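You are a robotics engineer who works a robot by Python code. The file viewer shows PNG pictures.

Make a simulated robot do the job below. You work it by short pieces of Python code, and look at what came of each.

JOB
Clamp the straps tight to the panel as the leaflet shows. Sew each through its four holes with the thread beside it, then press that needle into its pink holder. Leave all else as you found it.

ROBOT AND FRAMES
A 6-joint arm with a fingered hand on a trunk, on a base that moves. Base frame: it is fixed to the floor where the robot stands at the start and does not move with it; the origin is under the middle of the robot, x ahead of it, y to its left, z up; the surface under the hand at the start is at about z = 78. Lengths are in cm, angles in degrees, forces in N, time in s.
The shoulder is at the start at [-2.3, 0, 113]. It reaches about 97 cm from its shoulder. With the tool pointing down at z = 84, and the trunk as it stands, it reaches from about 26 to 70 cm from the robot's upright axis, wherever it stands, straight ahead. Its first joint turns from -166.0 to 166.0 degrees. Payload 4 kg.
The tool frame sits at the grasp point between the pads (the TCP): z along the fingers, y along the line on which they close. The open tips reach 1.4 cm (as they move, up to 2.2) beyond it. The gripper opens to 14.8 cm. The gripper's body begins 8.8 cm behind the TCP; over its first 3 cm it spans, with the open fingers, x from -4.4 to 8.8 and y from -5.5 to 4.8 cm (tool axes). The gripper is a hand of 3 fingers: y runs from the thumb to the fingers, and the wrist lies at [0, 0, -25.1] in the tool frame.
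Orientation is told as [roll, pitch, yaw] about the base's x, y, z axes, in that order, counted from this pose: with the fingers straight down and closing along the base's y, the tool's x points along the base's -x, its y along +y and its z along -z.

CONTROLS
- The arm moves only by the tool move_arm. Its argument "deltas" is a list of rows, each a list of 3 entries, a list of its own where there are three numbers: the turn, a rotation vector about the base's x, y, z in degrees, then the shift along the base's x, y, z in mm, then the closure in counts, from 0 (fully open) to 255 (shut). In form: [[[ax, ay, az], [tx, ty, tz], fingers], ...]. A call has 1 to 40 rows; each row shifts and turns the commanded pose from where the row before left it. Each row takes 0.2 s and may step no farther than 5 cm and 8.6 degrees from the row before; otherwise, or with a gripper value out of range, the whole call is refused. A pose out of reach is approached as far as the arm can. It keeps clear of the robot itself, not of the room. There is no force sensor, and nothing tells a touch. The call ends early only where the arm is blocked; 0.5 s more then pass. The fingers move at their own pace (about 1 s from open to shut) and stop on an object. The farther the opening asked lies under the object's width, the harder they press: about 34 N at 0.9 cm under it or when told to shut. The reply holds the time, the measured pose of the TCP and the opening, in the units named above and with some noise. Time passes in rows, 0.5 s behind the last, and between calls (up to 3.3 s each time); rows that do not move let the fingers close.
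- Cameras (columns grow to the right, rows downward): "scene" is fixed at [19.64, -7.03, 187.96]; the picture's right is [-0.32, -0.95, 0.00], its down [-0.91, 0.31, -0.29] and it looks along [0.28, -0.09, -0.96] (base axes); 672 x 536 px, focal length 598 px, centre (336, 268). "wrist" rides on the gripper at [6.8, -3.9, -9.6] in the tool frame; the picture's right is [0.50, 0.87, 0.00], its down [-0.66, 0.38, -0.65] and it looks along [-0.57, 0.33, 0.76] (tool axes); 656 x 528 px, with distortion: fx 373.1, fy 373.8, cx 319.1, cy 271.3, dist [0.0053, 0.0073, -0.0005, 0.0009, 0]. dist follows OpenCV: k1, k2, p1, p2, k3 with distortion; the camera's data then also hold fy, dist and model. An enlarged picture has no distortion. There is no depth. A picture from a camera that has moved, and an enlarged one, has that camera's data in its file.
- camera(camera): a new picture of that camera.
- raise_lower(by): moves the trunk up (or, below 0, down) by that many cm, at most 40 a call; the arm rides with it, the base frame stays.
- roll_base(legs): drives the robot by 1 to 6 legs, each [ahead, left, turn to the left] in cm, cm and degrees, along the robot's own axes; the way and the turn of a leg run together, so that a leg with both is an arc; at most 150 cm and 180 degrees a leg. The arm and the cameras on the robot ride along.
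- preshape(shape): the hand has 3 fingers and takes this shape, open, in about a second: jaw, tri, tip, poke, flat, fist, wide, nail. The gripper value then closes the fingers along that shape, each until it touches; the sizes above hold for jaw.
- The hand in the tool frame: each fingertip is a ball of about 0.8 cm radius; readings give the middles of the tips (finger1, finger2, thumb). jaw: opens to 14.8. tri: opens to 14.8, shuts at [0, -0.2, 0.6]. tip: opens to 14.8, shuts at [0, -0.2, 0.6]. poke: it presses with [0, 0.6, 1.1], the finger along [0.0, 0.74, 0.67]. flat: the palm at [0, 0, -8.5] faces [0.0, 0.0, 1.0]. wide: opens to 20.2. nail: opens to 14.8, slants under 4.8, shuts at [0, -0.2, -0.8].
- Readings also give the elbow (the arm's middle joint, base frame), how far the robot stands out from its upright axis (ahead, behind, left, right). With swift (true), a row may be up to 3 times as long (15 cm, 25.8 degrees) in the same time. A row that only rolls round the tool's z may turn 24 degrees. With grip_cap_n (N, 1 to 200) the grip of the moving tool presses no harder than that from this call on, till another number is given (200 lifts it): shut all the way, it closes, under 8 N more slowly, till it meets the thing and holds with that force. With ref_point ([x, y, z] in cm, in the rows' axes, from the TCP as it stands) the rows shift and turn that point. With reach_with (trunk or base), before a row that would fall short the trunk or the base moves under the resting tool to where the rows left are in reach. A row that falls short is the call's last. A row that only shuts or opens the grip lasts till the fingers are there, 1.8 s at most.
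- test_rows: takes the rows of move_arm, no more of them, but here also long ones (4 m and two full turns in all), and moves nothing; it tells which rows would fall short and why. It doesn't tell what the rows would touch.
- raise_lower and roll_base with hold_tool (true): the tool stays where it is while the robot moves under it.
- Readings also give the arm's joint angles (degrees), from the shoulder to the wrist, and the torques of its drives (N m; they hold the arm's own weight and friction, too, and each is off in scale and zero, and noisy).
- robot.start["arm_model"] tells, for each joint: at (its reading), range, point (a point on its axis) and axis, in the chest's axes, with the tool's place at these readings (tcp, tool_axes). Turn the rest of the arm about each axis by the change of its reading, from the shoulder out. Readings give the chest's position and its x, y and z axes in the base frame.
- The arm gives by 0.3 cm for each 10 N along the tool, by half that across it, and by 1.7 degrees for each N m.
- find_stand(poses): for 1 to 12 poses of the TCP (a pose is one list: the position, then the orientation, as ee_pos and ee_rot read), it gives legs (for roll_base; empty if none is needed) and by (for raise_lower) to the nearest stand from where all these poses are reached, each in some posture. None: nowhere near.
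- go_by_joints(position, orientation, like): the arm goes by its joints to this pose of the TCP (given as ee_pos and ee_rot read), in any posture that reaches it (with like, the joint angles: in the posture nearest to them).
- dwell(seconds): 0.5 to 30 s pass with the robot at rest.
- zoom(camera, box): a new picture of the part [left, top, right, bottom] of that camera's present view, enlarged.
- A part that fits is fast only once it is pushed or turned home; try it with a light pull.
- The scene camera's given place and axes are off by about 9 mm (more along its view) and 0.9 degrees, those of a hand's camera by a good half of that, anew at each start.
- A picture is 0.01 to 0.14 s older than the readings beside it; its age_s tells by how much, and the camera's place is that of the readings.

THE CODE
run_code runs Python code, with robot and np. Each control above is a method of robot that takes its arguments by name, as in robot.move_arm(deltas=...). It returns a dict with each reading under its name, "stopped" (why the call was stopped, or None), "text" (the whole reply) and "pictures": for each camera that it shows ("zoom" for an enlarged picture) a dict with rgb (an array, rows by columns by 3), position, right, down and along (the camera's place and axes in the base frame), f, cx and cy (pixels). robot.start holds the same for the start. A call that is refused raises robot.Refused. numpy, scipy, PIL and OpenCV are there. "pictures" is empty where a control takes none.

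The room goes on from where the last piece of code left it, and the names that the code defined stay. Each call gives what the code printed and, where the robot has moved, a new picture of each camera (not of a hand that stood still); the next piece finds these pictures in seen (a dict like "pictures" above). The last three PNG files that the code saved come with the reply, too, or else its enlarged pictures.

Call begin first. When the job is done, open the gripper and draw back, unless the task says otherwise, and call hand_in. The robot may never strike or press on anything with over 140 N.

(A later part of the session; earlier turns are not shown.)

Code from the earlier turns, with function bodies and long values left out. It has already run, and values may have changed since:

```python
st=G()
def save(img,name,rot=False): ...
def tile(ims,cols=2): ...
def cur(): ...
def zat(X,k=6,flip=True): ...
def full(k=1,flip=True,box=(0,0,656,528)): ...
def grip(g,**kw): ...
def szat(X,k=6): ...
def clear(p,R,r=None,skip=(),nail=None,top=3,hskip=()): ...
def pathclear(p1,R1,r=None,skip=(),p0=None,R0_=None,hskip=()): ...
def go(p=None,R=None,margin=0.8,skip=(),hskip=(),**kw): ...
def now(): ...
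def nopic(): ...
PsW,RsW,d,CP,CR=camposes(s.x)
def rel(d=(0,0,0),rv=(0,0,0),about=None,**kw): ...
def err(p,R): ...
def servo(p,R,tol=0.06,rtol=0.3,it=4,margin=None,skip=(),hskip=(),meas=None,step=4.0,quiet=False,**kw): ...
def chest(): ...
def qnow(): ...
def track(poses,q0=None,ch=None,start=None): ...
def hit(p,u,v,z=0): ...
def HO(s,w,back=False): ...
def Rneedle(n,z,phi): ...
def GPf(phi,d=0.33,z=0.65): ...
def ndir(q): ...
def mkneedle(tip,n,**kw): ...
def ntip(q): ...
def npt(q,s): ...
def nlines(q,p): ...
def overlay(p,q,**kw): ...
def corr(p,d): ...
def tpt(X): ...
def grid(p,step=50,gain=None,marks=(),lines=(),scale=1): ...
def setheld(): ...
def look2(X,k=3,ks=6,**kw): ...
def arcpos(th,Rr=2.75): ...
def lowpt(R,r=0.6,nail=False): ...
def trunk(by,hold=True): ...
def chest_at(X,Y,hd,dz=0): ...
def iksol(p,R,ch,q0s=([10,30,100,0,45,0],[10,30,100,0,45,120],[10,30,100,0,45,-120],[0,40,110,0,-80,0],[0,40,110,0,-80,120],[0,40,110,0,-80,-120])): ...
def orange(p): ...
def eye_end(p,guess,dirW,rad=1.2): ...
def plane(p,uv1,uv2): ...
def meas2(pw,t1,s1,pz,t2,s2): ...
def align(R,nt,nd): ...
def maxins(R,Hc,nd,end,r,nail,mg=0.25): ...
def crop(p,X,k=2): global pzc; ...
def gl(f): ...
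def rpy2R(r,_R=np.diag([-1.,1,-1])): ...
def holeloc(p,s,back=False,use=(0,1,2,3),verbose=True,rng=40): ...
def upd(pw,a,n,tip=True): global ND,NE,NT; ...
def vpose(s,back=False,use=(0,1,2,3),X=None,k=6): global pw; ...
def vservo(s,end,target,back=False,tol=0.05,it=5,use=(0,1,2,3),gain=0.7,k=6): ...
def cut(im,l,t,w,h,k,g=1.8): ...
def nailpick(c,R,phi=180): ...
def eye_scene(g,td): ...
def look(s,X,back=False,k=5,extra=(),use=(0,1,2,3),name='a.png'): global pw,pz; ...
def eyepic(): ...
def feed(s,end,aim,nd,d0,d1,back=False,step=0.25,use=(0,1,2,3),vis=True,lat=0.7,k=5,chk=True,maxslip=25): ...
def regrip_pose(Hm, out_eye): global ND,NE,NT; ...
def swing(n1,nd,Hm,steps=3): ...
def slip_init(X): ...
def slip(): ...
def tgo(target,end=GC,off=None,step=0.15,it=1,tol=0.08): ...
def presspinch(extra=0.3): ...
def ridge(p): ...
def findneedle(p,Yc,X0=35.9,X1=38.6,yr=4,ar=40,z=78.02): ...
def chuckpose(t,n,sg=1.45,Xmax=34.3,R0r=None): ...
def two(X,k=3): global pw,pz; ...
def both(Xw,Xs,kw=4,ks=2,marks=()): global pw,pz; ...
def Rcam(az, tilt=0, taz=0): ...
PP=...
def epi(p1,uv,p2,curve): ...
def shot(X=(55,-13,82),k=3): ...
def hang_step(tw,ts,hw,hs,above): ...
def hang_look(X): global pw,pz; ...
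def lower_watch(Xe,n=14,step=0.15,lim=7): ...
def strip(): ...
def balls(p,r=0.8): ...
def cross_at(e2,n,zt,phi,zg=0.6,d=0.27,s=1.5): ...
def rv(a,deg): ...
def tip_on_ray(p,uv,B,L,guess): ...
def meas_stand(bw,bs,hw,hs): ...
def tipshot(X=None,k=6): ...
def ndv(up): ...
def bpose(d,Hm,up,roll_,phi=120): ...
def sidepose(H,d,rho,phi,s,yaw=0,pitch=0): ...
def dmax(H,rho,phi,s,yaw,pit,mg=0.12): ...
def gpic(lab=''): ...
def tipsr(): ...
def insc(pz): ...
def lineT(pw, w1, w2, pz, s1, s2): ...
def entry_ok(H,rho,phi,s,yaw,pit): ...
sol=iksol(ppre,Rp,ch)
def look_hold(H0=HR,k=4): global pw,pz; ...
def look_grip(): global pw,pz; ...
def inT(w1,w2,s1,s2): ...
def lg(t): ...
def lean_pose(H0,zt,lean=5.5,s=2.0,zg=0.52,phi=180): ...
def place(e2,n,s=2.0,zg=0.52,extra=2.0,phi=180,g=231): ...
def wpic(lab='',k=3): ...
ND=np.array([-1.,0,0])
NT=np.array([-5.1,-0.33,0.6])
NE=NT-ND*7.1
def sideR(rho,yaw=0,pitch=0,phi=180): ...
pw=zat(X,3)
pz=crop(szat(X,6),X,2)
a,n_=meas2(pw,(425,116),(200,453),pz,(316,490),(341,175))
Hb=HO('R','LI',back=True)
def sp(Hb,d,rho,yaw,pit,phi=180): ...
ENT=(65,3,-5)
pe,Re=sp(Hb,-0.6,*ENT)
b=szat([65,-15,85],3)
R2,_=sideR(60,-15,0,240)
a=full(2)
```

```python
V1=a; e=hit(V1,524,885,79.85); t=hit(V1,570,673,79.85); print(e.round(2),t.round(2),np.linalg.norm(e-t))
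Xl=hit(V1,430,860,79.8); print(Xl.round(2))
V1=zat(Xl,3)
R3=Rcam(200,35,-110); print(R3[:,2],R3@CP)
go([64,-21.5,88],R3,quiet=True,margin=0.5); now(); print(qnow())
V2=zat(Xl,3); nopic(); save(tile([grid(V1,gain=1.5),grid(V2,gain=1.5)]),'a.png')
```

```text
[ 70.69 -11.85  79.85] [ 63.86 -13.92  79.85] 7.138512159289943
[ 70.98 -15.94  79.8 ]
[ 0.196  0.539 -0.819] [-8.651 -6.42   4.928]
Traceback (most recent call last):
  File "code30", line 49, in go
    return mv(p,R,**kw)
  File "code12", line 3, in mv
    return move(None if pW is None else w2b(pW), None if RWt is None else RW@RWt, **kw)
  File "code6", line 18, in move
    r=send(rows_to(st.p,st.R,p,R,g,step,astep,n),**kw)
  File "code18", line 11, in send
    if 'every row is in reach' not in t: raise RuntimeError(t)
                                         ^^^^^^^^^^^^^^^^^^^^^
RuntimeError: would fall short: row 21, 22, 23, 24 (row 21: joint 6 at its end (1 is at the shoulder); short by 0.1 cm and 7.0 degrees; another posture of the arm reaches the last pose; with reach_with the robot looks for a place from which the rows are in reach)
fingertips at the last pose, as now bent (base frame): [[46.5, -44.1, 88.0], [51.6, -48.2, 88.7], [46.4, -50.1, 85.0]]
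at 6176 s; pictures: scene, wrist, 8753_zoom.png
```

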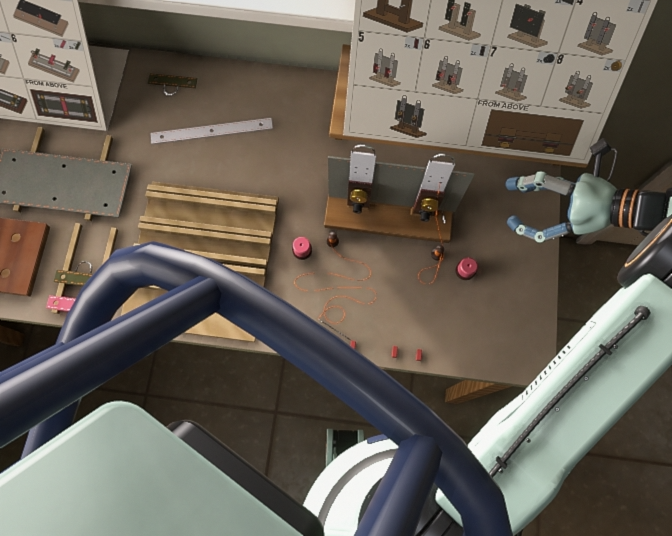

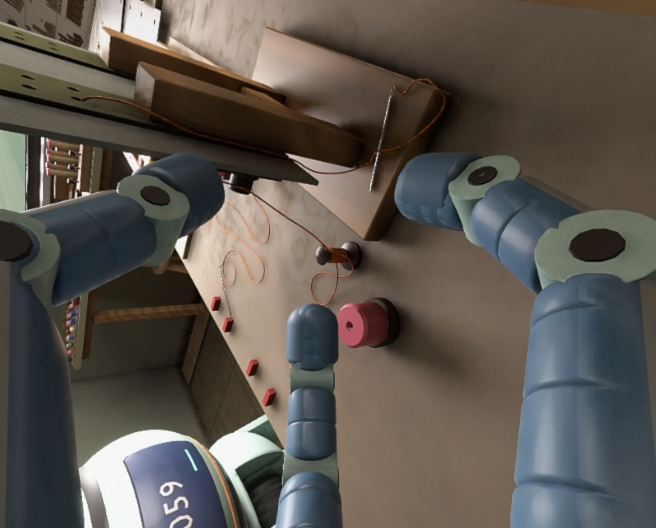

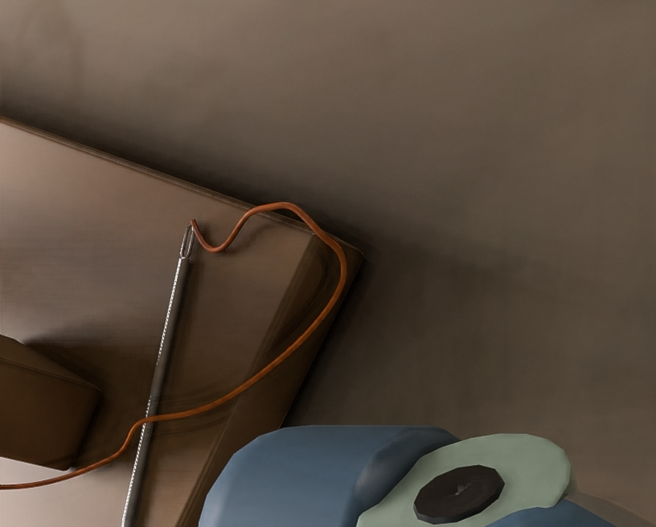

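```python
def Rzc(z,cam):
    z=np.array(z,float); z/=np.linalg.norm(z); return Rneedle(cam,z,330)
R3=Rzc([0.45,0.7,-0.55],[-0.5,0,1]); print((R3@CP).round(1)); track([([64,-23,85],R3)])
go([64,-23,85],R3,quiet=True,margin=0.5); now(); print(qnow())
V2=zat(Xl,3); nopic(); save(tile([grid(V1,gain=1.5),grid(V2,gain=1.5)]),'a.png')
```

```text
[-5.2 -1.5 10.5]
  q [ 38.  57. 100.  77.  62. -71.] min|j6| 62  limit margin 36  minJ2 54 err 0.00
[ 38.3  57.3  99.6  76.5  62.6 -70.1]
at 6183 s; pictures: scene, wrist, z.png, a.png
```

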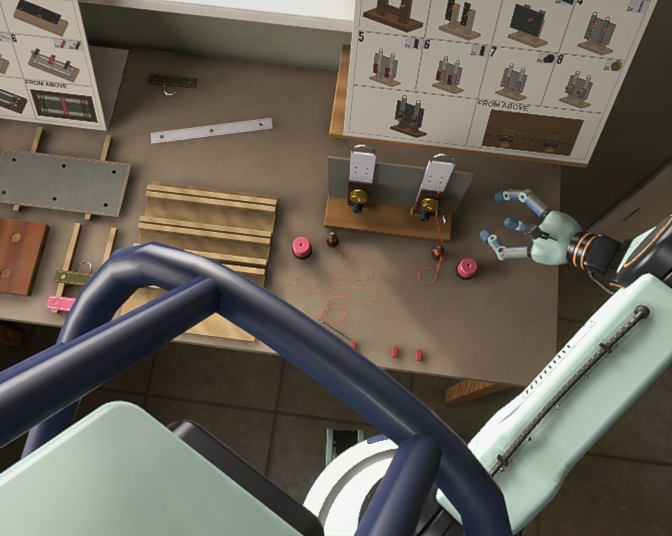

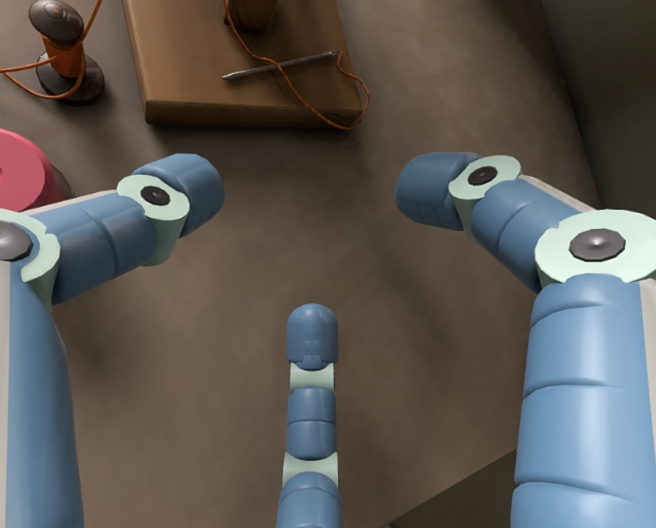

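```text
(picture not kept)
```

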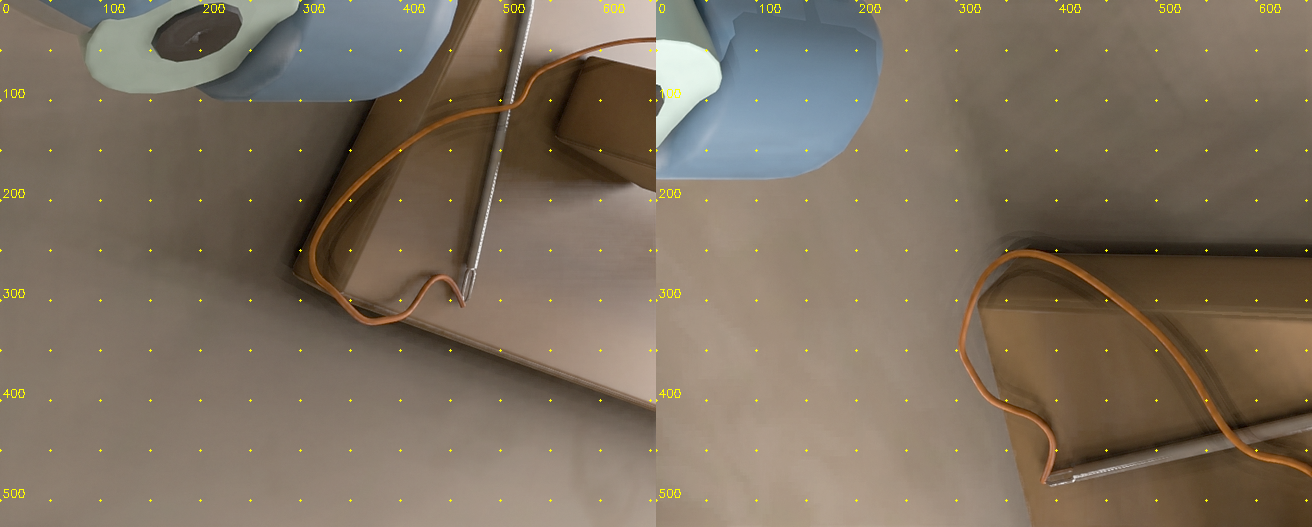

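```python
c2=[(x-656,y) for x,y in [(1046,484),(1053,450),(1040,420),(1005,405),(975,380),(962,345),(972,295),(995,263),(1025,252),(1060,262),(1110,293),(1160,337),(1200,390),(1240,440),(1290,465)]]
for uv in [(464,305),(440,278),(405,312),(370,322),(335,300),(313,260),(325,215),(360,178),(400,148),(450,118),(510,105)]:
    x,er=epi(V1,uv,V2,c2); print(uv,x.round(2),er)
print(hit(V2,325,305,79.7).round(2),hit(V1,345,290,79.7).round(2))
```

```text
(464, 305) [ 70.74 -11.81  79.76] [0.004, 0.004]
(440, 278) [ 70.41 -13.05  79.99] [0.004, 0.004]
(405, 312) [ 71.23 -13.83  80.24] [0.0, 0.0]
(370, 322) [72.87 -2.19 66.32] [0.003, 0.003]
(335, 300) [72.19 -8.19 71.29] [0.011, 0.011]
(313, 260) [ 71.19 -13.06  75.7 ] [0.001, 0.001]
(325, 215) [ 70.18 -15.38  78.49] [0.095, 0.095]
(360, 178) [ 69.27 -16.16  79.91] [0.048, 0.048]
(400, 148) [ 68.43 -15.75  80.09] [0.002, 0.002]
(450, 118) [ 67.45 -14.97  80.25] [0.006, 0.006]
(510, 105) [ 67.37 -17.99  85.02] [0.003, 0.003]
[ 71.32 -15.1   79.7 ] [ 71.27 -15.12  79.7 ]
at 6183 s; pictures: none, as the robot has not moved
```

```python
for z in(79.6,79.9,80.2): print(z,hit(V2,369,252,z).round(2),hit(V1,313,250,z).round(2),hit(V1,325,215,z).round(2),hit(V2,404,262,z).round(2))
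print(PP)
zz=np.array([0.15,0.78,-0.6]); zz/=np.linalg.norm(zz); up=np.array([0,0,1.])-zz*zz[2]; up/=np.linalg.norm(up); side=np.cross(zz,up); side*=-np.sign(side[0])
R4=Rzc(zz,up*0.5+side*0.866); A=np.array([70.35,-16.5,79.9]); PPn=np.array([0,0,0.45])
p4=A-R4@PPn; print(clear(p4,R4,r=1.5),clear(p4,R4,r=0.7)); track([(p4-zz*3,R4),(p4,R4)])
grip(226); go(p4-zz*2.5,R4,quiet=True,margin=0.3,step=2); servo(p4-zz*2.0,R4,it=2,tol=0.1)
V3=zat(A,4); nopic(); save(tile([grid(V3,gain=1.6,marks=[A]),grid(V2,gain=1.5,marks=[A])]),'a.png')
```

```text
79.6 [ 70.16 -16.09  79.6 ] [ 70.81 -16.25  79.6 ] [ 70.14 -16.37  79.6 ] [ 69.48 -15.92  79.6 ]
79.9 [ 69.94 -16.26  79.9 ] [ 70.79 -16.48  79.9 ] [ 70.14 -16.6   79.9 ] [ 69.27 -16.09  79.9 ]
80.2 [ 69.72 -16.43  80.2 ] [ 70.78 -16.72  80.2 ] [ 70.13 -16.83  80.2 ] [ 69.06 -16.26  80.2 ]
[-0.346 -0.2    0.6  ]
[(-1.59, 'leaflet', 'palm'), (-0.8, 'riser', 'wrist'), (-0.75, 'legR', 'wrist')] [(-1.59, 'leaflet', 'palm'), (-0.8, 'riser', 'wrist'), (-0.75, 'legR', 'wrist')]
  q [ 29.  68.  73.  58.  70. -85.] min|j6| 64  limit margin 45  minJ2 59 err 0.00
  q [ 27.  69.  73.  60.  68. -86.] min|j6| 68  limit margin 47  minJ2 69 err 0.00
Traceback (most recent call last):
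  File "code485", line 6, in <module>
    grip(226); go(p4-zz*2.5,R4,quiet=True,margin=0.3,step=2); servo(p4-zz*2.0,R4,it=2,tol=0.1)
               ~~^^^^^^^^^^^^^^^^^^^^^^^^^^^^^^^^^^^^^^^^^^^
  File "code30", line 48, in go
    if c[0]<margin: raise RuntimeError('clearance %s'%(c,))
                    ^^^^^^^^^^^^^^^^^^^^^^^^^^^^^^^^^^^^^^^
RuntimeError: clearance (-1.8, 'leaflet', 'palm')
at 6188 s; pictures: scene, wrist
```

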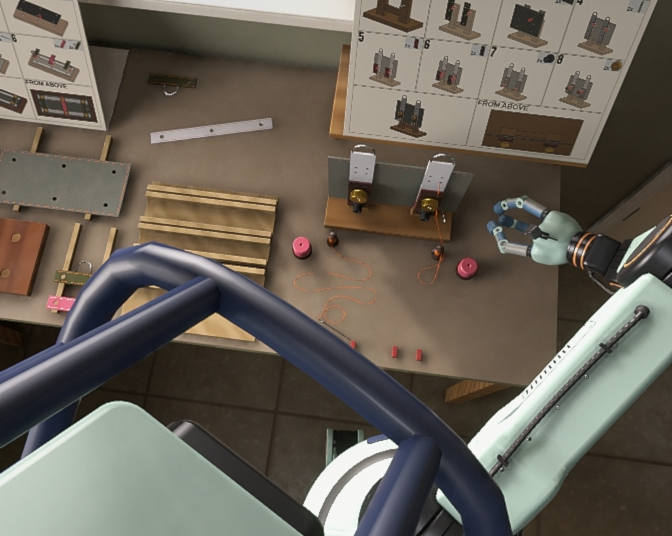

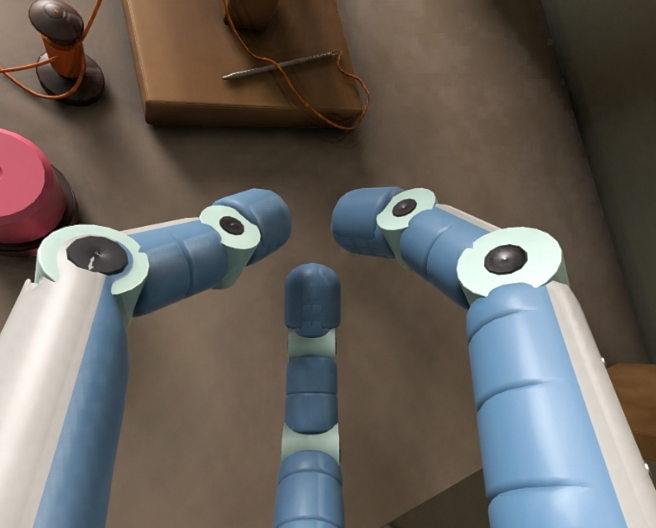

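```python
zz=np.array([0.45,0.70,-0.55]); zz/=np.linalg.norm(zz); up=np.array([0,0,1.])-zz*zz[2]; up/=np.linalg.norm(up); side=np.cross(zz,up); side*=-np.sign(side[0])
R4=Rzc(zz,up*0.5+side*0.866); A=np.array([70.2,-16.35,79.8])
p4=A-R4@PPn; print(clear(p4,R4,r=1.5),clear(p4,R4,r=0.7)); track([(p4-zz*3,R4),(p4,R4)])
go(p4-zz*2.5,R4,quiet=True,margin=0.3,step=2); servo(p4-zz*1.8,R4,it=2,tol=0.1)
V3=zat(A,4); nopic(); save(tile([grid(V3,gain=1.6,marks=[A]),grid(V2,gain=1.5,marks=[A])]),'a.png')
```

```text
[(-0.5, 'jigbase', 'thtip'), (0.07, 'table', 'f2tip'), (1.63, 'leaflet', 'palm')] [(-0.31, 'jigbase', 'thtip'), (0.4, 'table', 'f2tip'), (1.63, 'leaflet', 'palm')]
  q [ 31.  62.  94.  83.  60. -97.] min|j6| 60  limit margin 48  minJ2 58 err 0.00
  q [ 28.  64.  92.  85.  59. -98.] min|j6| 59  limit margin 54  minJ2 63 err 0.00
servo 2 at [ 69.19 -18.09  81.04] err [-0.    0.16  0.  ] [-0.18  0.19 -0.09] w 1.6
at 6196 s; pictures: scene, wrist, z.png, a.png
```

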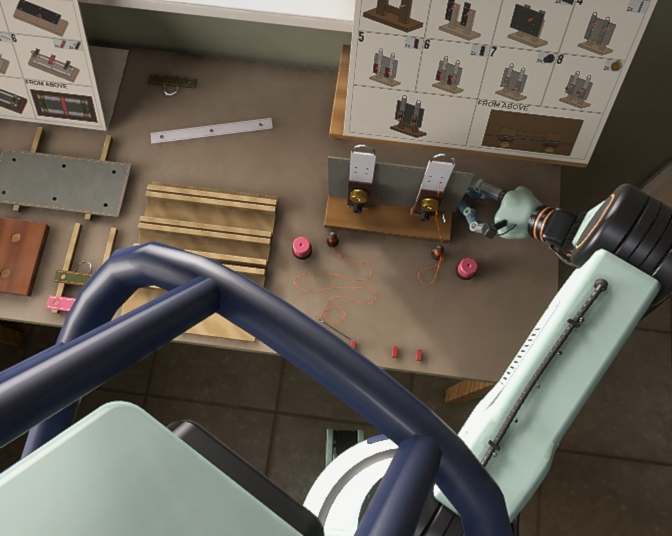

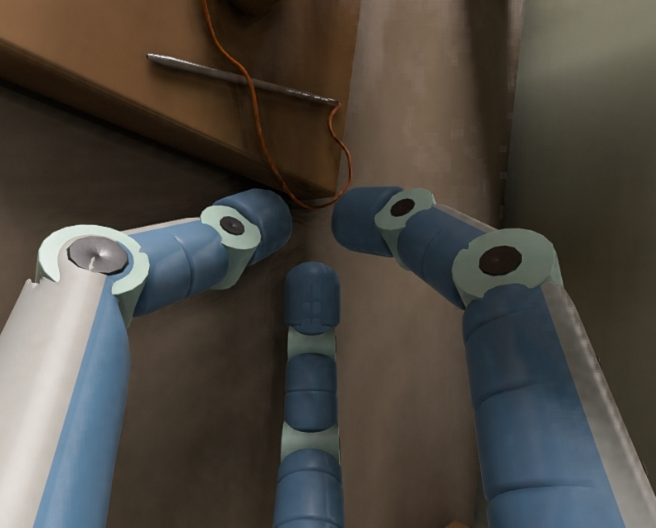

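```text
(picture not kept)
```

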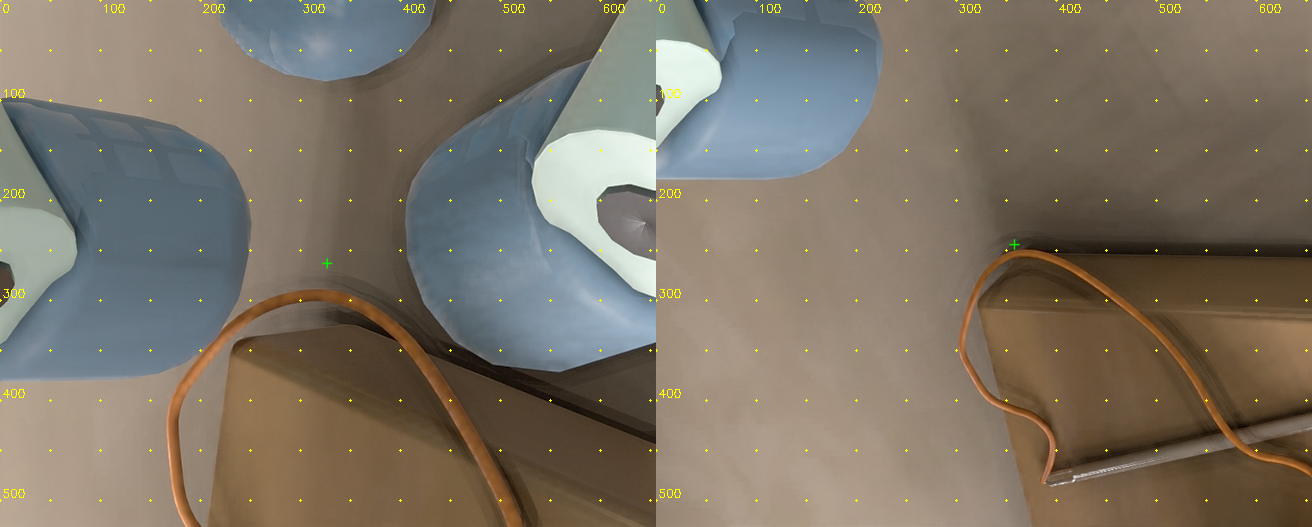

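```python
c1=[(405,312),(370,322),(335,300),(316,280),(313,260),(316,238),(325,215),(340,197),(360,178),(400,148),(450,118)]
for uv in [(260,305),(315,295),(370,312),(420,360)]:
    x,er=epi(V3,uv,V1,c1); x2,er2=epi(V3,uv,V2,c2[4:12]); print(uv,x.round(2),er,x2.round(2),er2)
A=epi(V3,(315,295),V2,c2[5:11])[0]; print(A.round(2))
assert 79.0<A[2]<80.6
p4=A-R4@PPn; print(clear(p4,R4,r=1.45)); grip(231); servo(p4,R4,step=0.3,it=2,tol=0.08)
a0=zat(A,4); grip(255,grip_cap_n=4); robot.dwell(seconds=0.7); now(); print(tipsr()); a1=zat(A,4)
rel(-zz*1.5+[0,0,1],step=0.3); now(); a2=zat(st.tp+zz*2,2)
nopic(); save(tile([grid(a0,gain=1.6,marks=[A]),grid(a1,gain=1.6),grid(a2,gain=1.6)]),'a.png')
```

```text
(260, 305) [ 71.34 -15.61  79.47] [0.001, 0.001] [ 70.94 -15.75  79.85] [0.006, 0.006]
(315, 295) [ 67.8  -16.9   82.36] [0.0, 0.0] [ 70.6  -15.92  79.48] [0.004, 0.004]
(370, 312) [ 70.47 -15.74  78.83] [0.002, 0.002] [ 69.75 -16.01  79.63] [0.001, 0.001]
(420, 360) [ 68.61 -15.97  80.21] [0.0, 0.0] [ 68.66 -15.96  80.16] [0.0, 0.0]
[ 70.6  -15.92  79.49]
[(-0.92, 'jigbase', 'thtip'), (-0.22, 'table', 'f2tip'), (2.08, 'leaflet', 'palm')]
STOPPED/SHORT: None 2.090401994182919
t: 6205.3
ee_pos: [55.86, -45.97, 79.94]
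ee_rot: [37.0, 45.9, -102.5]
grip_width: 1.38
shape: jaw
fingertips: [[1.28, 0.7, 0.6], [-1.2, 0.86, 0.57], [0.02, -1.1, 0.41]]
joint angles: [27.7, 64.4, 0.0, 91.8, 85.5, 58.1, -97.5]
joint torques: [-14.11, -18.35, -0.84, 0.69, -0.46, 3.73, -0.01]
elbow: [30.12, -44.31, 125.18]
joints allow a turn about the tool's z of: [270.0, -70.0]
trunk travel left (down, up): [-30.2, 1.4]
robot x, y, heading: [8.4, -15.97, -24.1]
stands out: [58.3, 26.0, 35.3, 31.3]
chest position: [4.03, -14.78, 115.69]
chest axes: [[0.9107, -0.4024, -0.0935], [0.4044, 0.9146, 0.0026], [0.0845, -0.0401, 0.9956]]
Traceback (most recent call last):
  File "code39", line 12, in rel
    kw.setdefault('quiet',True); return mv(p+d,Q@R,**kw)
                                        ~~^^^^^^^^^^^^^^
  File "code12", line 3, in mv
    return move(None if pW is None else w2b(pW), None if RWt is None else RW@RWt, **kw)
  File "code6", line 18, in move
    r=send(rows_to(st.p,st.R,p,R,g,step,astep,n),**kw)
  File "code18", line 19, in send
    raise RuntimeError('stopped')
RuntimeError: stopped
at 6205 s; pictures: scene, wrist
```

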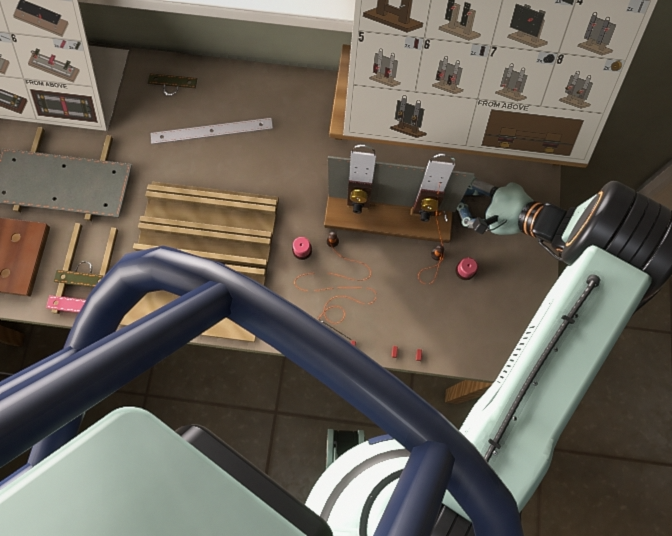

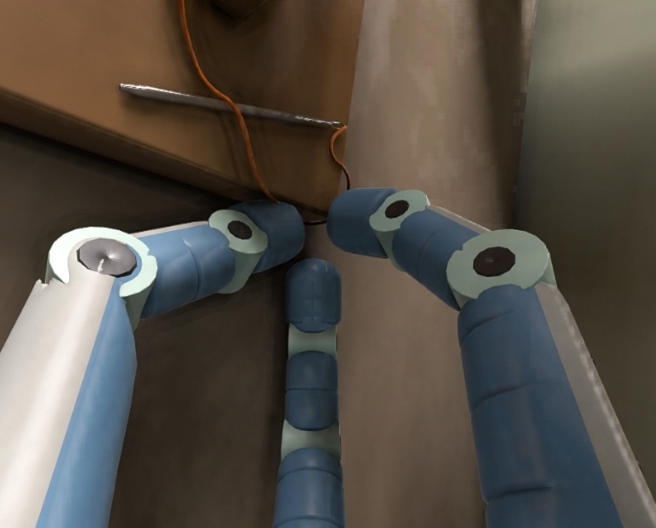

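```python
rel(-zz*3,step=0.5); now(); print(st.tp.round(2),st.last['joint torques'])
go([66,-22,90],quiet=True,margin=0.3); now()
X=HO('R','LI'); b=szat(X+[0,3,-4],4); nopic(); mk=[HO(s,h) for s in 'LR' for h in('UO','UI','LO','LI')]
V4=zat([69,-14,80],2); nopic(); save(tile([grid(b,gain=1.3,marks=mk),grid(V4,gain=1.5)]),'a.png')
```

```text
[ 69.27 -17.47  81.36] [-0.52, -22.87, -1.0, -2.14, 0.48, 0.54, -0.04]
at 6214 s; pictures: scene, wrist, z.png, a.png
```

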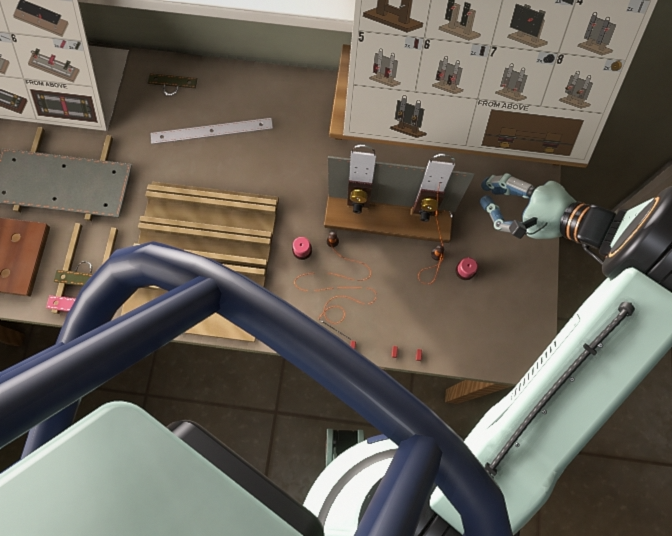

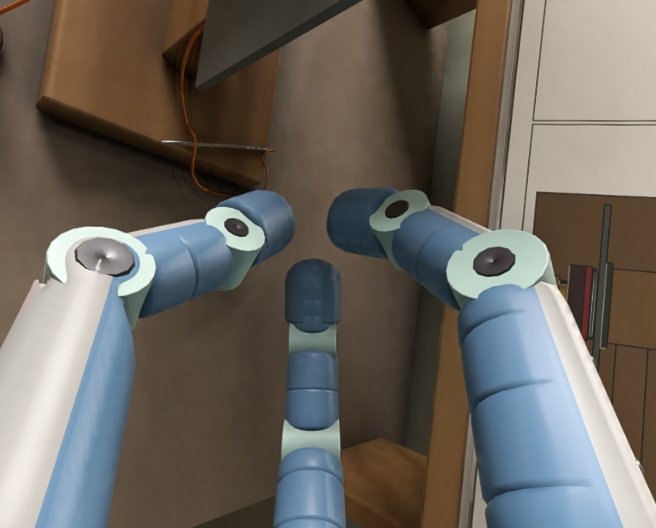

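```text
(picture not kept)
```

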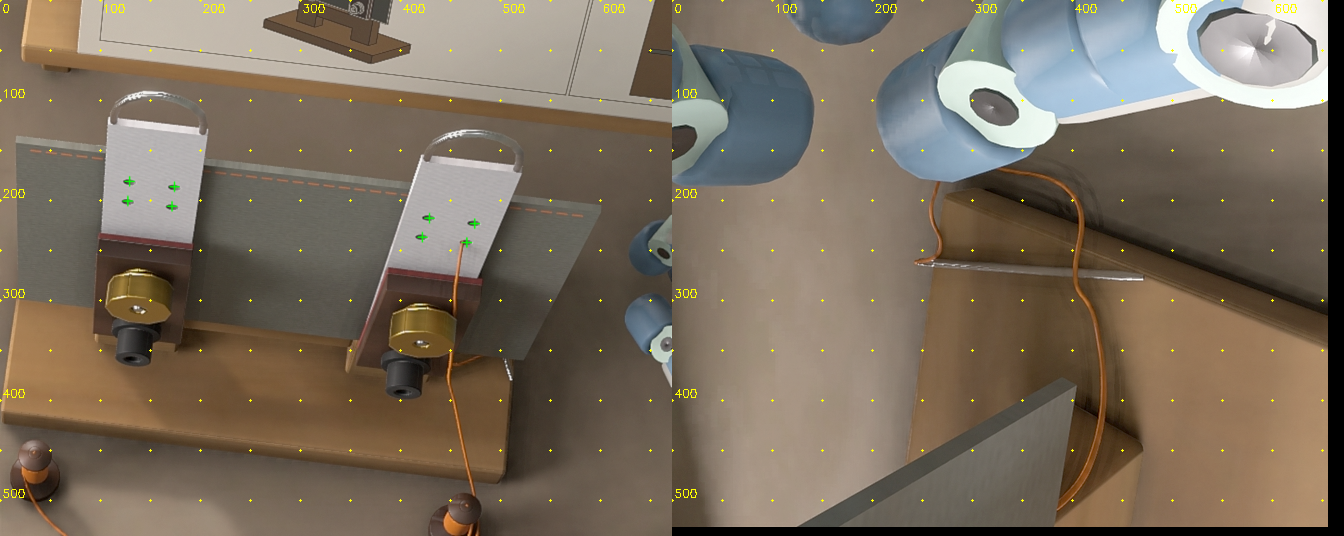

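```python
def servo(p,R,tol=0.06,rtol=0.3,it=4,margin=None,skip=(),hskip=(),meas=None,step=4.0,quiet=False,**kw):
    meas=meas or now; meas(); o0=cur()[0]-st.tp
    for i in range(it+1):
        d,rv_=err(p,R)
        if (np.linalg.norm(d)<tol and np.linalg.norm(rv_)<rtol) or i==it: break
        if i>0 and np.linalg.norm(cur()[0]-st.tp-o0)>0.45:
            rel(-(cur()[0]-st.tp-o0),step=0.3); raise RuntimeError('servo: probably in contact')
        if margin is not None:
            c=pathclear(p,R,skip=skip,p0=st.tp,R0_=st.tR,hskip=hskip)
            if c[0]<margin: raise RuntimeError('clearance %s'%(c,))
        k=1.0 if np.linalg.norm(d)>0.3 else 0.6
        rel(d*k,rv_*(1.0 if np.linalg.norm(rv_)>0.8 else 0.5),step=step,**kw); meas()
    if not quiet: print('servo',i,'at',st.tp.round(2),'err',d.round(2),rv_.round(2),'w',st.last['grip_width'])
grip(190); go([66.5,-21.5,84],quiet=True,margin=0.5); now(); Xl=np.array([69,-16,79.5]); V1=zat(Xl,2.5)
R5=Rzc([0.1,0.95,-0.3],[-0.3,0,1]); go([66.0,-23,83],R5,quiet=True,margin=0.4); now(); V2=zat(Xl,2.5)
nopic(); save(tile([grid(V1,gain=1.6),grid(V2,gain=1.6)]),'a.png')
```

```text
STOPPED/SHORT: None 1.6361380161292618
t: 6218.7
ee_pos: [51.41, -47.11, 83.6]
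ee_rot: [37.3, 46.4, -102.3]
grip_width: 3.7
shape: jaw
fingertips: [[2.19, 1.28, 0.66], [-2.22, 1.36, 0.56], [0.02, -2.73, 0.55]]
joint angles: [33.0, 58.8, 0.0, 98.0, 81.2, 60.8, -98.4]
joint torques: [-0.26, -24.08, -0.77, -1.84, 0.4, 0.42, -0.07]
elbow: [26.82, -45.0, 129.0]
joints allow a turn about the tool's z of: [270.0, -70.0]
trunk travel left (down, up): [-30.2, 1.4]
robot x, y, heading: [8.41, -15.96, -24.0]
stands out: [55.3, 26.0, 35.7, 34.4]
chest position: [4.26, -14.49, 115.76]
chest axes: [[0.9107, -0.4021, -0.0948], [0.4039, 0.9148, 0.0001], [0.0867, -0.0383, 0.9955]]
Traceback (most recent call last):
  File "code30", line 49, in go
    return mv(p,R,**kw)
  File "code12", line 3, in mv
    return move(None if pW is None else w2b(pW), None if RWt is None else RW@RWt, **kw)
  File "code6", line 18, in move
    r=send(rows_to(st.p,st.R,p,R,g,step,astep,n),**kw)
  File "code18", line 19, in send
    raise RuntimeError('stopped')
RuntimeError: stopped
at 6219 s; pictures: scene, wrist
```

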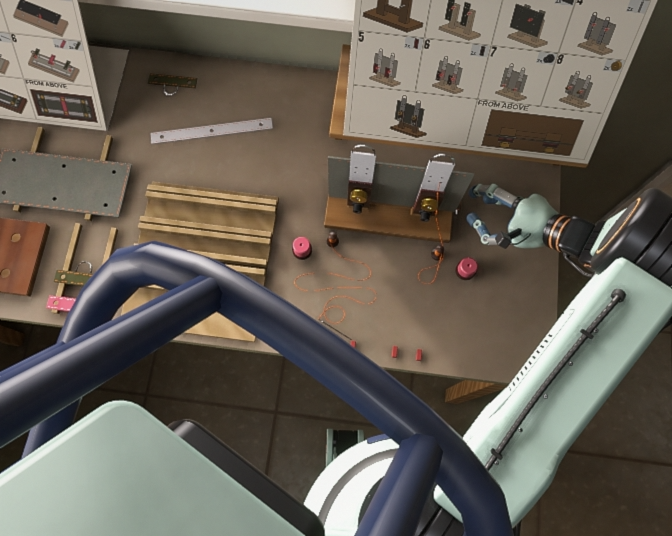

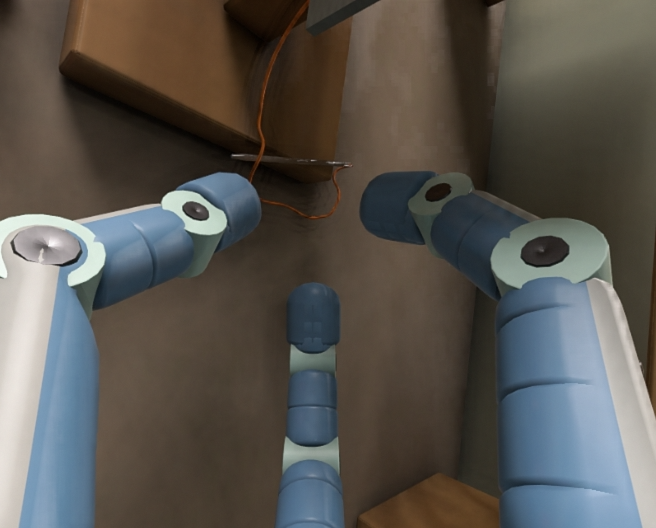

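```python
robot.dwell(seconds=6); now(); print(st.tp.round(2),cur()[0].round(2)); Xl=np.array([69,-16.5,79]); V1=zat(Xl,2.5)
R5=Rzc([0.2,0.9,-0.35],[-0.3,0,1]); go([65.5,-24,84],R5,quiet=True,margin=0.4); now(); V2=zat(Xl,2.5)
nopic(); save(tile([grid(V1,gain=1.6),grid(V2,gain=1.6)]),'a.png')
```

```text
[ 66.76 -19.8   83.71] [ 66.82 -19.95  83.6 ]
at 6232 s; pictures: scene, wrist, z.png, a.png
```

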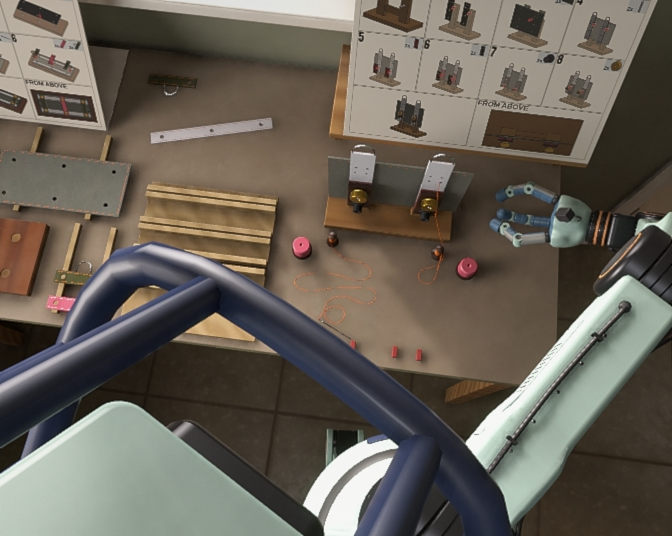

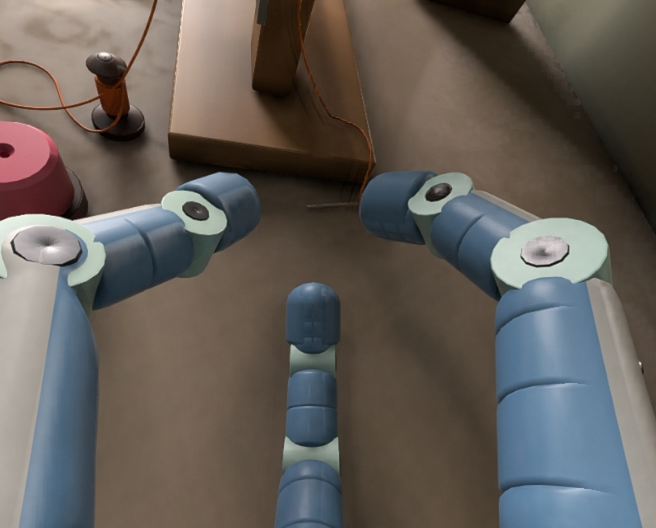

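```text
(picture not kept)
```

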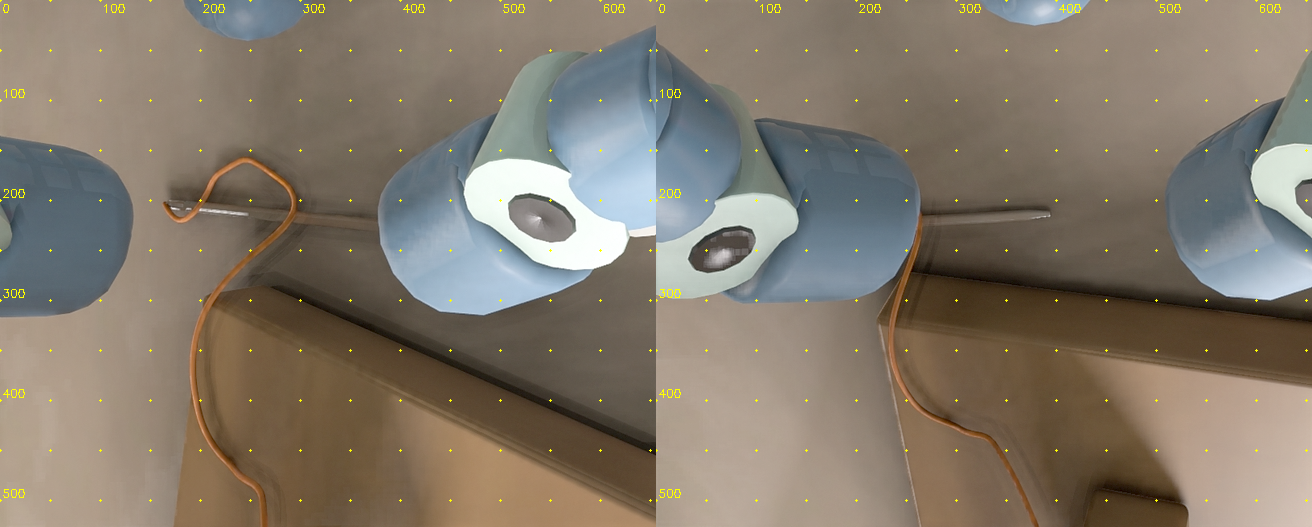

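```python
for uv in [(165,203),(180,220),(205,195),(245,158),(280,180),(295,205),(270,238),(230,275)]: print(uv,hit(V1,*uv,78.05).round(2),hit(V1,*uv,78.6).round(2))
print('tip',hit(V2,394,214,78.02).round(2))
R6=Rzc([0.55,0.45,-0.7],[0,0,1]); print(R6@CP); 
grip(160); go([66.5,-22,82.5],R6,quiet=True,margin=0.4); now(); V3=zat([71.5,-17.3,78.3],3)
nopic(); save(tile([grid(V1,gain=1.6),grid(V3,gain=1.8)]),'a.png')
```

```text
(165, 203) [ 74.74 -16.12  78.05] [ 74.11 -16.3   78.6 ]
(180, 220) [ 74.15 -15.87  78.05] [ 73.54 -16.07  78.6 ]
(205, 195) [ 73.44 -16.63  78.05] [ 72.85 -16.8   78.6 ]
(245, 158) [ 72.36 -17.7   78.05] [ 71.82 -17.83  78.6 ]
(280, 180) [ 71.27 -17.47  78.05] [ 70.78 -17.61  78.6 ]
(295, 205) [ 70.78 -17.07  78.05] [ 70.3  -17.23  78.6 ]
(270, 238) [ 71.33 -16.24  78.05] [ 70.83 -16.42  78.6 ]
(230, 275) [ 72.33 -15.14  78.05] [ 71.79 -15.37  78.6 ]
tip [ 67.68 -17.26  78.02]
[-0.803 -1.093 11.769]
at 6239 s; pictures: scene, wrist, z.png, a.png
```

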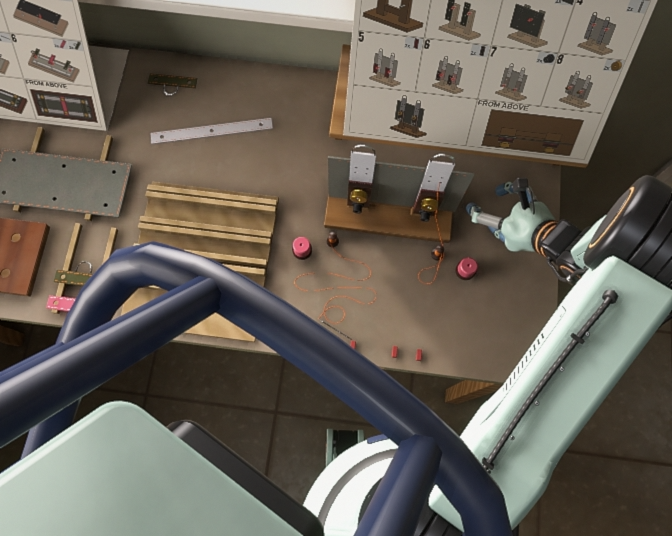

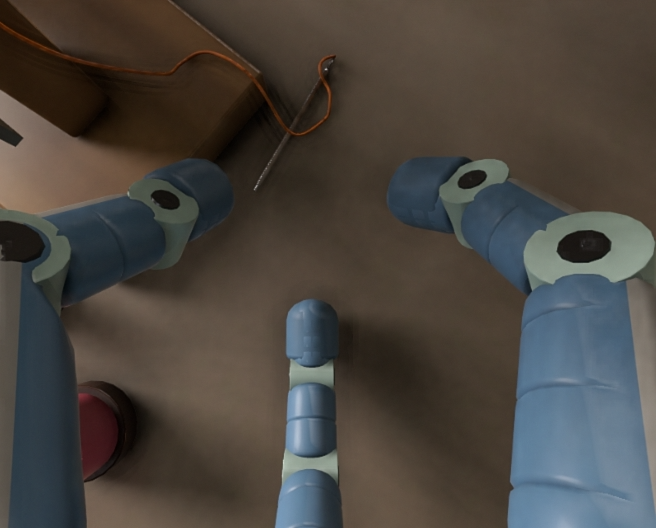

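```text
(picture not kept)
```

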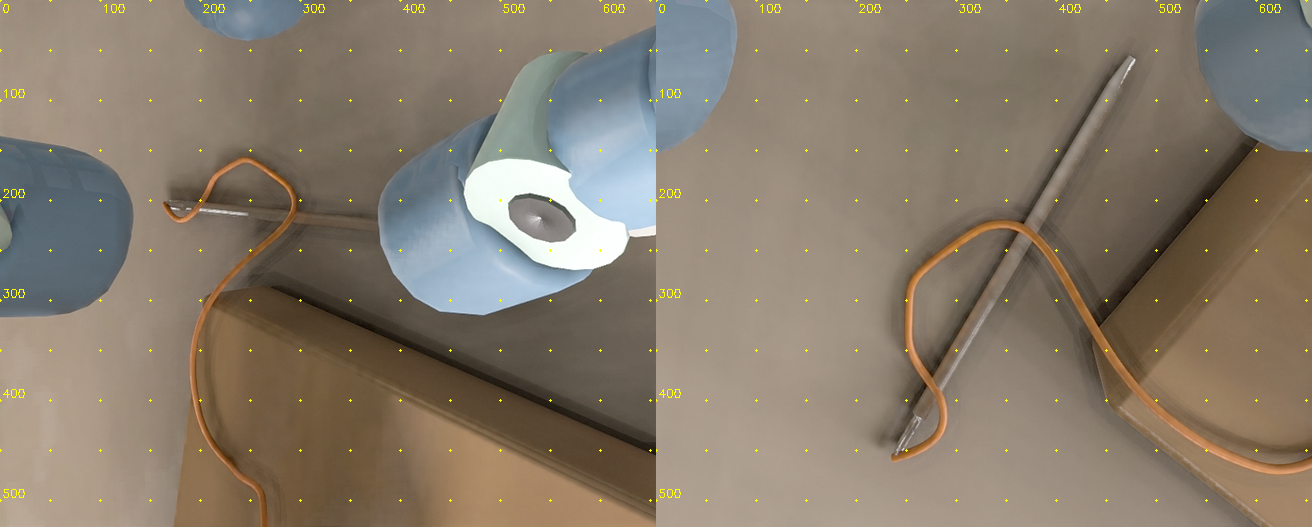

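```python
c3=[(270,345),(253,330),(255,285),(280,250),(320,228),(360,226),(390,250)]; c3=[(x,y) for x,y in [(253,340),(254,290),(268,260),(310,232),(350,224),(380,240)]]
for uv in [(225,170),(245,158),(280,180)]: print(epi(V1,uv,V3,c3))
A=np.array([71.9,-17.75,78.0]); best=[]
for tilt in(30,35,40):
  for az in(200,215,230):
    z=-np.array([np.sin(np.radians(tilt))*np.cos(np.radians(az)),np.sin(np.radians(tilt))*np.sin(np.radians(az)),np.cos(np.radians(tilt))])
    low=np.array([0,0,-1.])-z*(-z[2]); low/=np.linalg.norm(low)
    for nm,ph in(('th',270),('f1',30),('f2',150)):
        R_=Rneedle(low,z,ph); b=np.array([0.8*np.cos(np.radians(ph)),0.8*np.sin(np.radians(ph)),0.65]); p_=A+[0,0,0.78]-R_@b
        c=clear(p_,R_,r=0.8,skip=('table',),top=1)[0]; best.append((c[0],tilt,az,nm,c[1:],p_,R_))
best.sort(key=lambda x:-x[0])
for b in best[:8]: print(b[:5],iksol(b[5],b[6],chest(),q0s=[qnow()]))
```

```text
(array([ 73.389, -17.19 ,  77.582]), [0.001, 0.001])
(array([ 70.447, -18.151,  79.995]), [0.0, 0.0])
(array([ 70.839, -17.593,  78.529]), [0.001, 0.001])
(0.41, 40, 200, 'th', ('jigbase', 'f1tip')) [([17.0, 53.0, 108.0, 131.0, 31.0, -163.0], 9)]
(0.41, 40, 200, 'f1', ('jigbase', 'f2tip')) [([17.0, 53.0, 108.0, 131.0, 31.0, 77.0], 33)]
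(0.39, 35, 200, 'th', ('jigbase', 'f1tip')) [([16.0, 52.0, 106.0, 124.0, 24.0, -155.0], 17)]
(0.39, 35, 200, 'f1', ('jigbase', 'f2tip')) [([16.0, 52.0, 106.0, 124.0, 24.0, 85.0], 40)]
(0.09, 40, 215, 'th', ('leaflet', 'palm')) [([21.0, 55.0, 102.0, 105.0, 34.0, -152.0], 20)]
(0.09, 40, 215, 'f1', ('leaflet', 'palm')) [([21.0, 55.0, 102.0, 105.0, 34.0, 88.0], 45)]
(-0.23, 30, 200, 'th', ('leaflet', 'palm')) [([15.0, 52.0, 104.0, 111.0, 18.0, -140.0], 32)]
(-0.23, 30, 200, 'f1', ('leaflet', 'palm')) [([15.0, 52.0, 104.0, 111.0, 18.0, 100.0], 43)]
at 6239 s; pictures: none, as the robot has not moved
```

```python
go([62,-24,95],quiet=True); R2,_=sideR(55,0,0,180); grip(200); track([([67.5,-17,101],R2)])
go([66,-20,100],R2,quiet=True,margin=0.4); go([68.3,-15.5,99],R2,quiet=True,margin=0.4); now()
Xs=np.array([65.6,-10.6,96]); V1=holeloc(zat(Xs,4),'R',True)
Rq=Rcam(60,19,0); go([68.5,-14,104],R2,quiet=True,margin=0.4); track([([68.5,-12,103],Rq)])
go([68.5,-12,103],Rq,quiet=True,margin=0.4); go([68.3,-11,100],Rq,quiet=True,margin=0.3); now(); print(qnow()); V2=holeloc(zat(Xs,4),'R',True)
nopic(); save(tile([grid(V1,gain=1.6),grid(V2,gain=1.6)]),'a.png')
```

```text
q [28. 48. 78. 49. 86. 43.] min|j6| 48  limit margin 29  minJ2 33 err 0.00
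holeloc [-0.044 -0.567 -0.312] score 0.003 (40, 37)
  q [ 3. 43. 66.  0. 85. 59.] min|j6| 85  limit margin 30  minJ2 43 err 0.00
[ 2.1 44.7 67.8  0.2 81.  59.9]
holeloc [ 0.129  0.027 -0.113] score -0.005 (12, -13)
at 6256 s; pictures: scene, wrist, z.png, a.png
```

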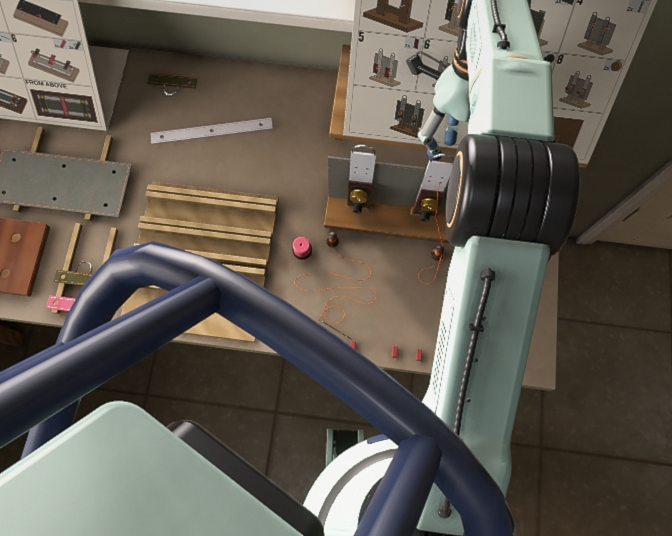

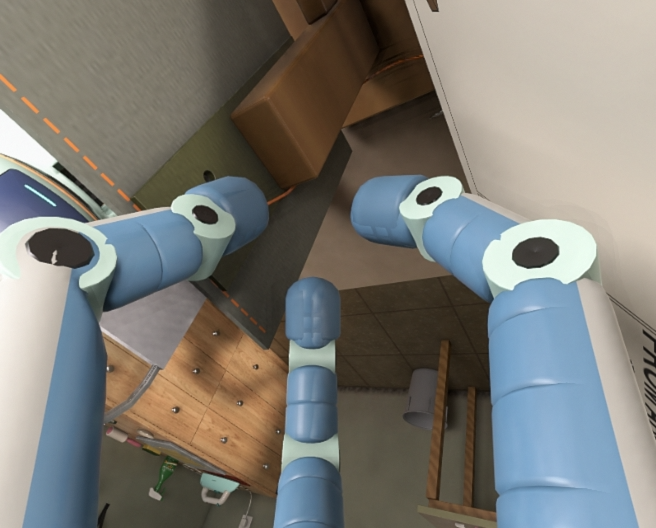

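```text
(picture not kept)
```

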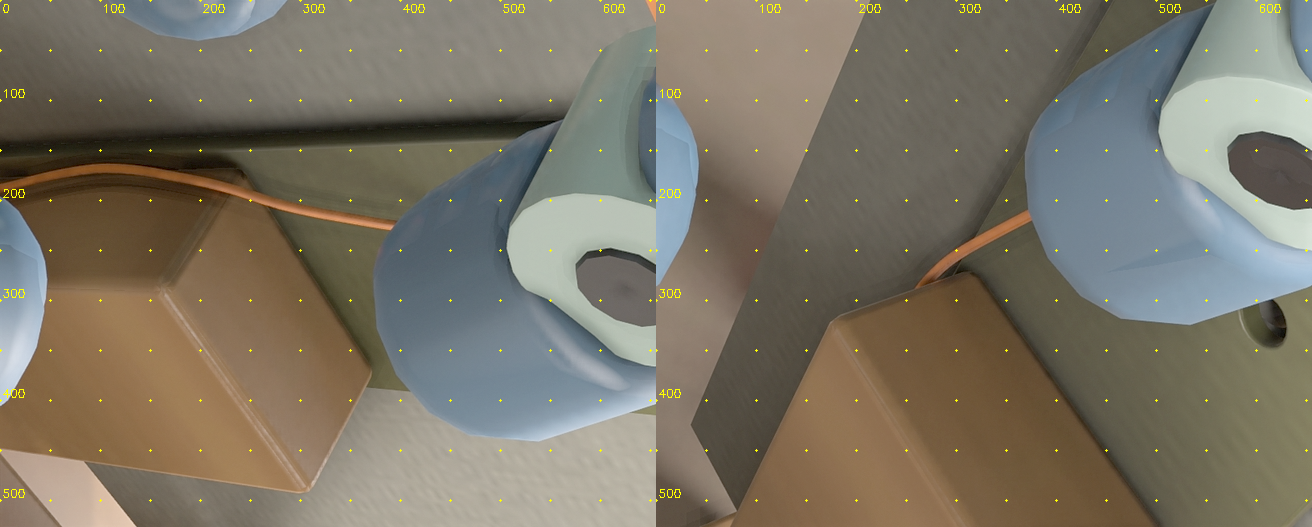

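```python
go([68.5,-12,104],quiet=True,margin=0.3); go([62,-23,100],quiet=True,margin=0.4); grip(250,grip_cap_n=3)
def dragpose(A,tilt,az,ph=30):
    z=-np.array([np.sin(np.radians(tilt))*np.cos(np.radians(az)),np.sin(np.radians(tilt))*np.sin(np.radians(az)),np.cos(np.radians(tilt))])
    low=np.array([0,0,-1.])-z*(-z[2]); low/=np.linalg.norm(low)
    R_=Rneedle(low,z,ph); b=np.array([0.9*np.cos(np.radians(ph)),0.9*np.sin(np.radians(ph)),0.62]); return np.array(A)+[0,0,0.82]-R_@b,R_,b
A=np.array([71.8,-17.8,77.9]); p5,R5,b5=dragpose(A,40,203); print(clear(p5,R5,skip=('table',)),clear(p5+[-1,-0.7,1.2],R5))
sol=iksol(p5+[-7,-5,7],R5,chest()); print(sol); track([([62,-24,90],Rzc([0.2,0.6,-0.75],R5@CP)),(p5+[-7,-5,7],R5),(p5,R5)])
```

```text
Traceback (most recent call last):
  File "code494", line 1, in <module>
    go([68.5,-12,104],quiet=True,margin=0.3); go([62,-23,100],quiet=True,margin=0.4); grip(250,grip_cap_n=3)
                                              ~~^^^^^^^^^^^^^^^^^^^^^^^^^^^^^^^^^^^^
  File "code30", line 48, in go
    if c[0]<margin: raise RuntimeError('clearance %s'%(c,))
                    ^^^^^^^^^^^^^^^^^^^^^^^^^^^^^^^^^^^^^^^
RuntimeError: clearance (-0.07, 'PJ', 'thtip')
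at 6260 s; pictures: scene, wrist
```

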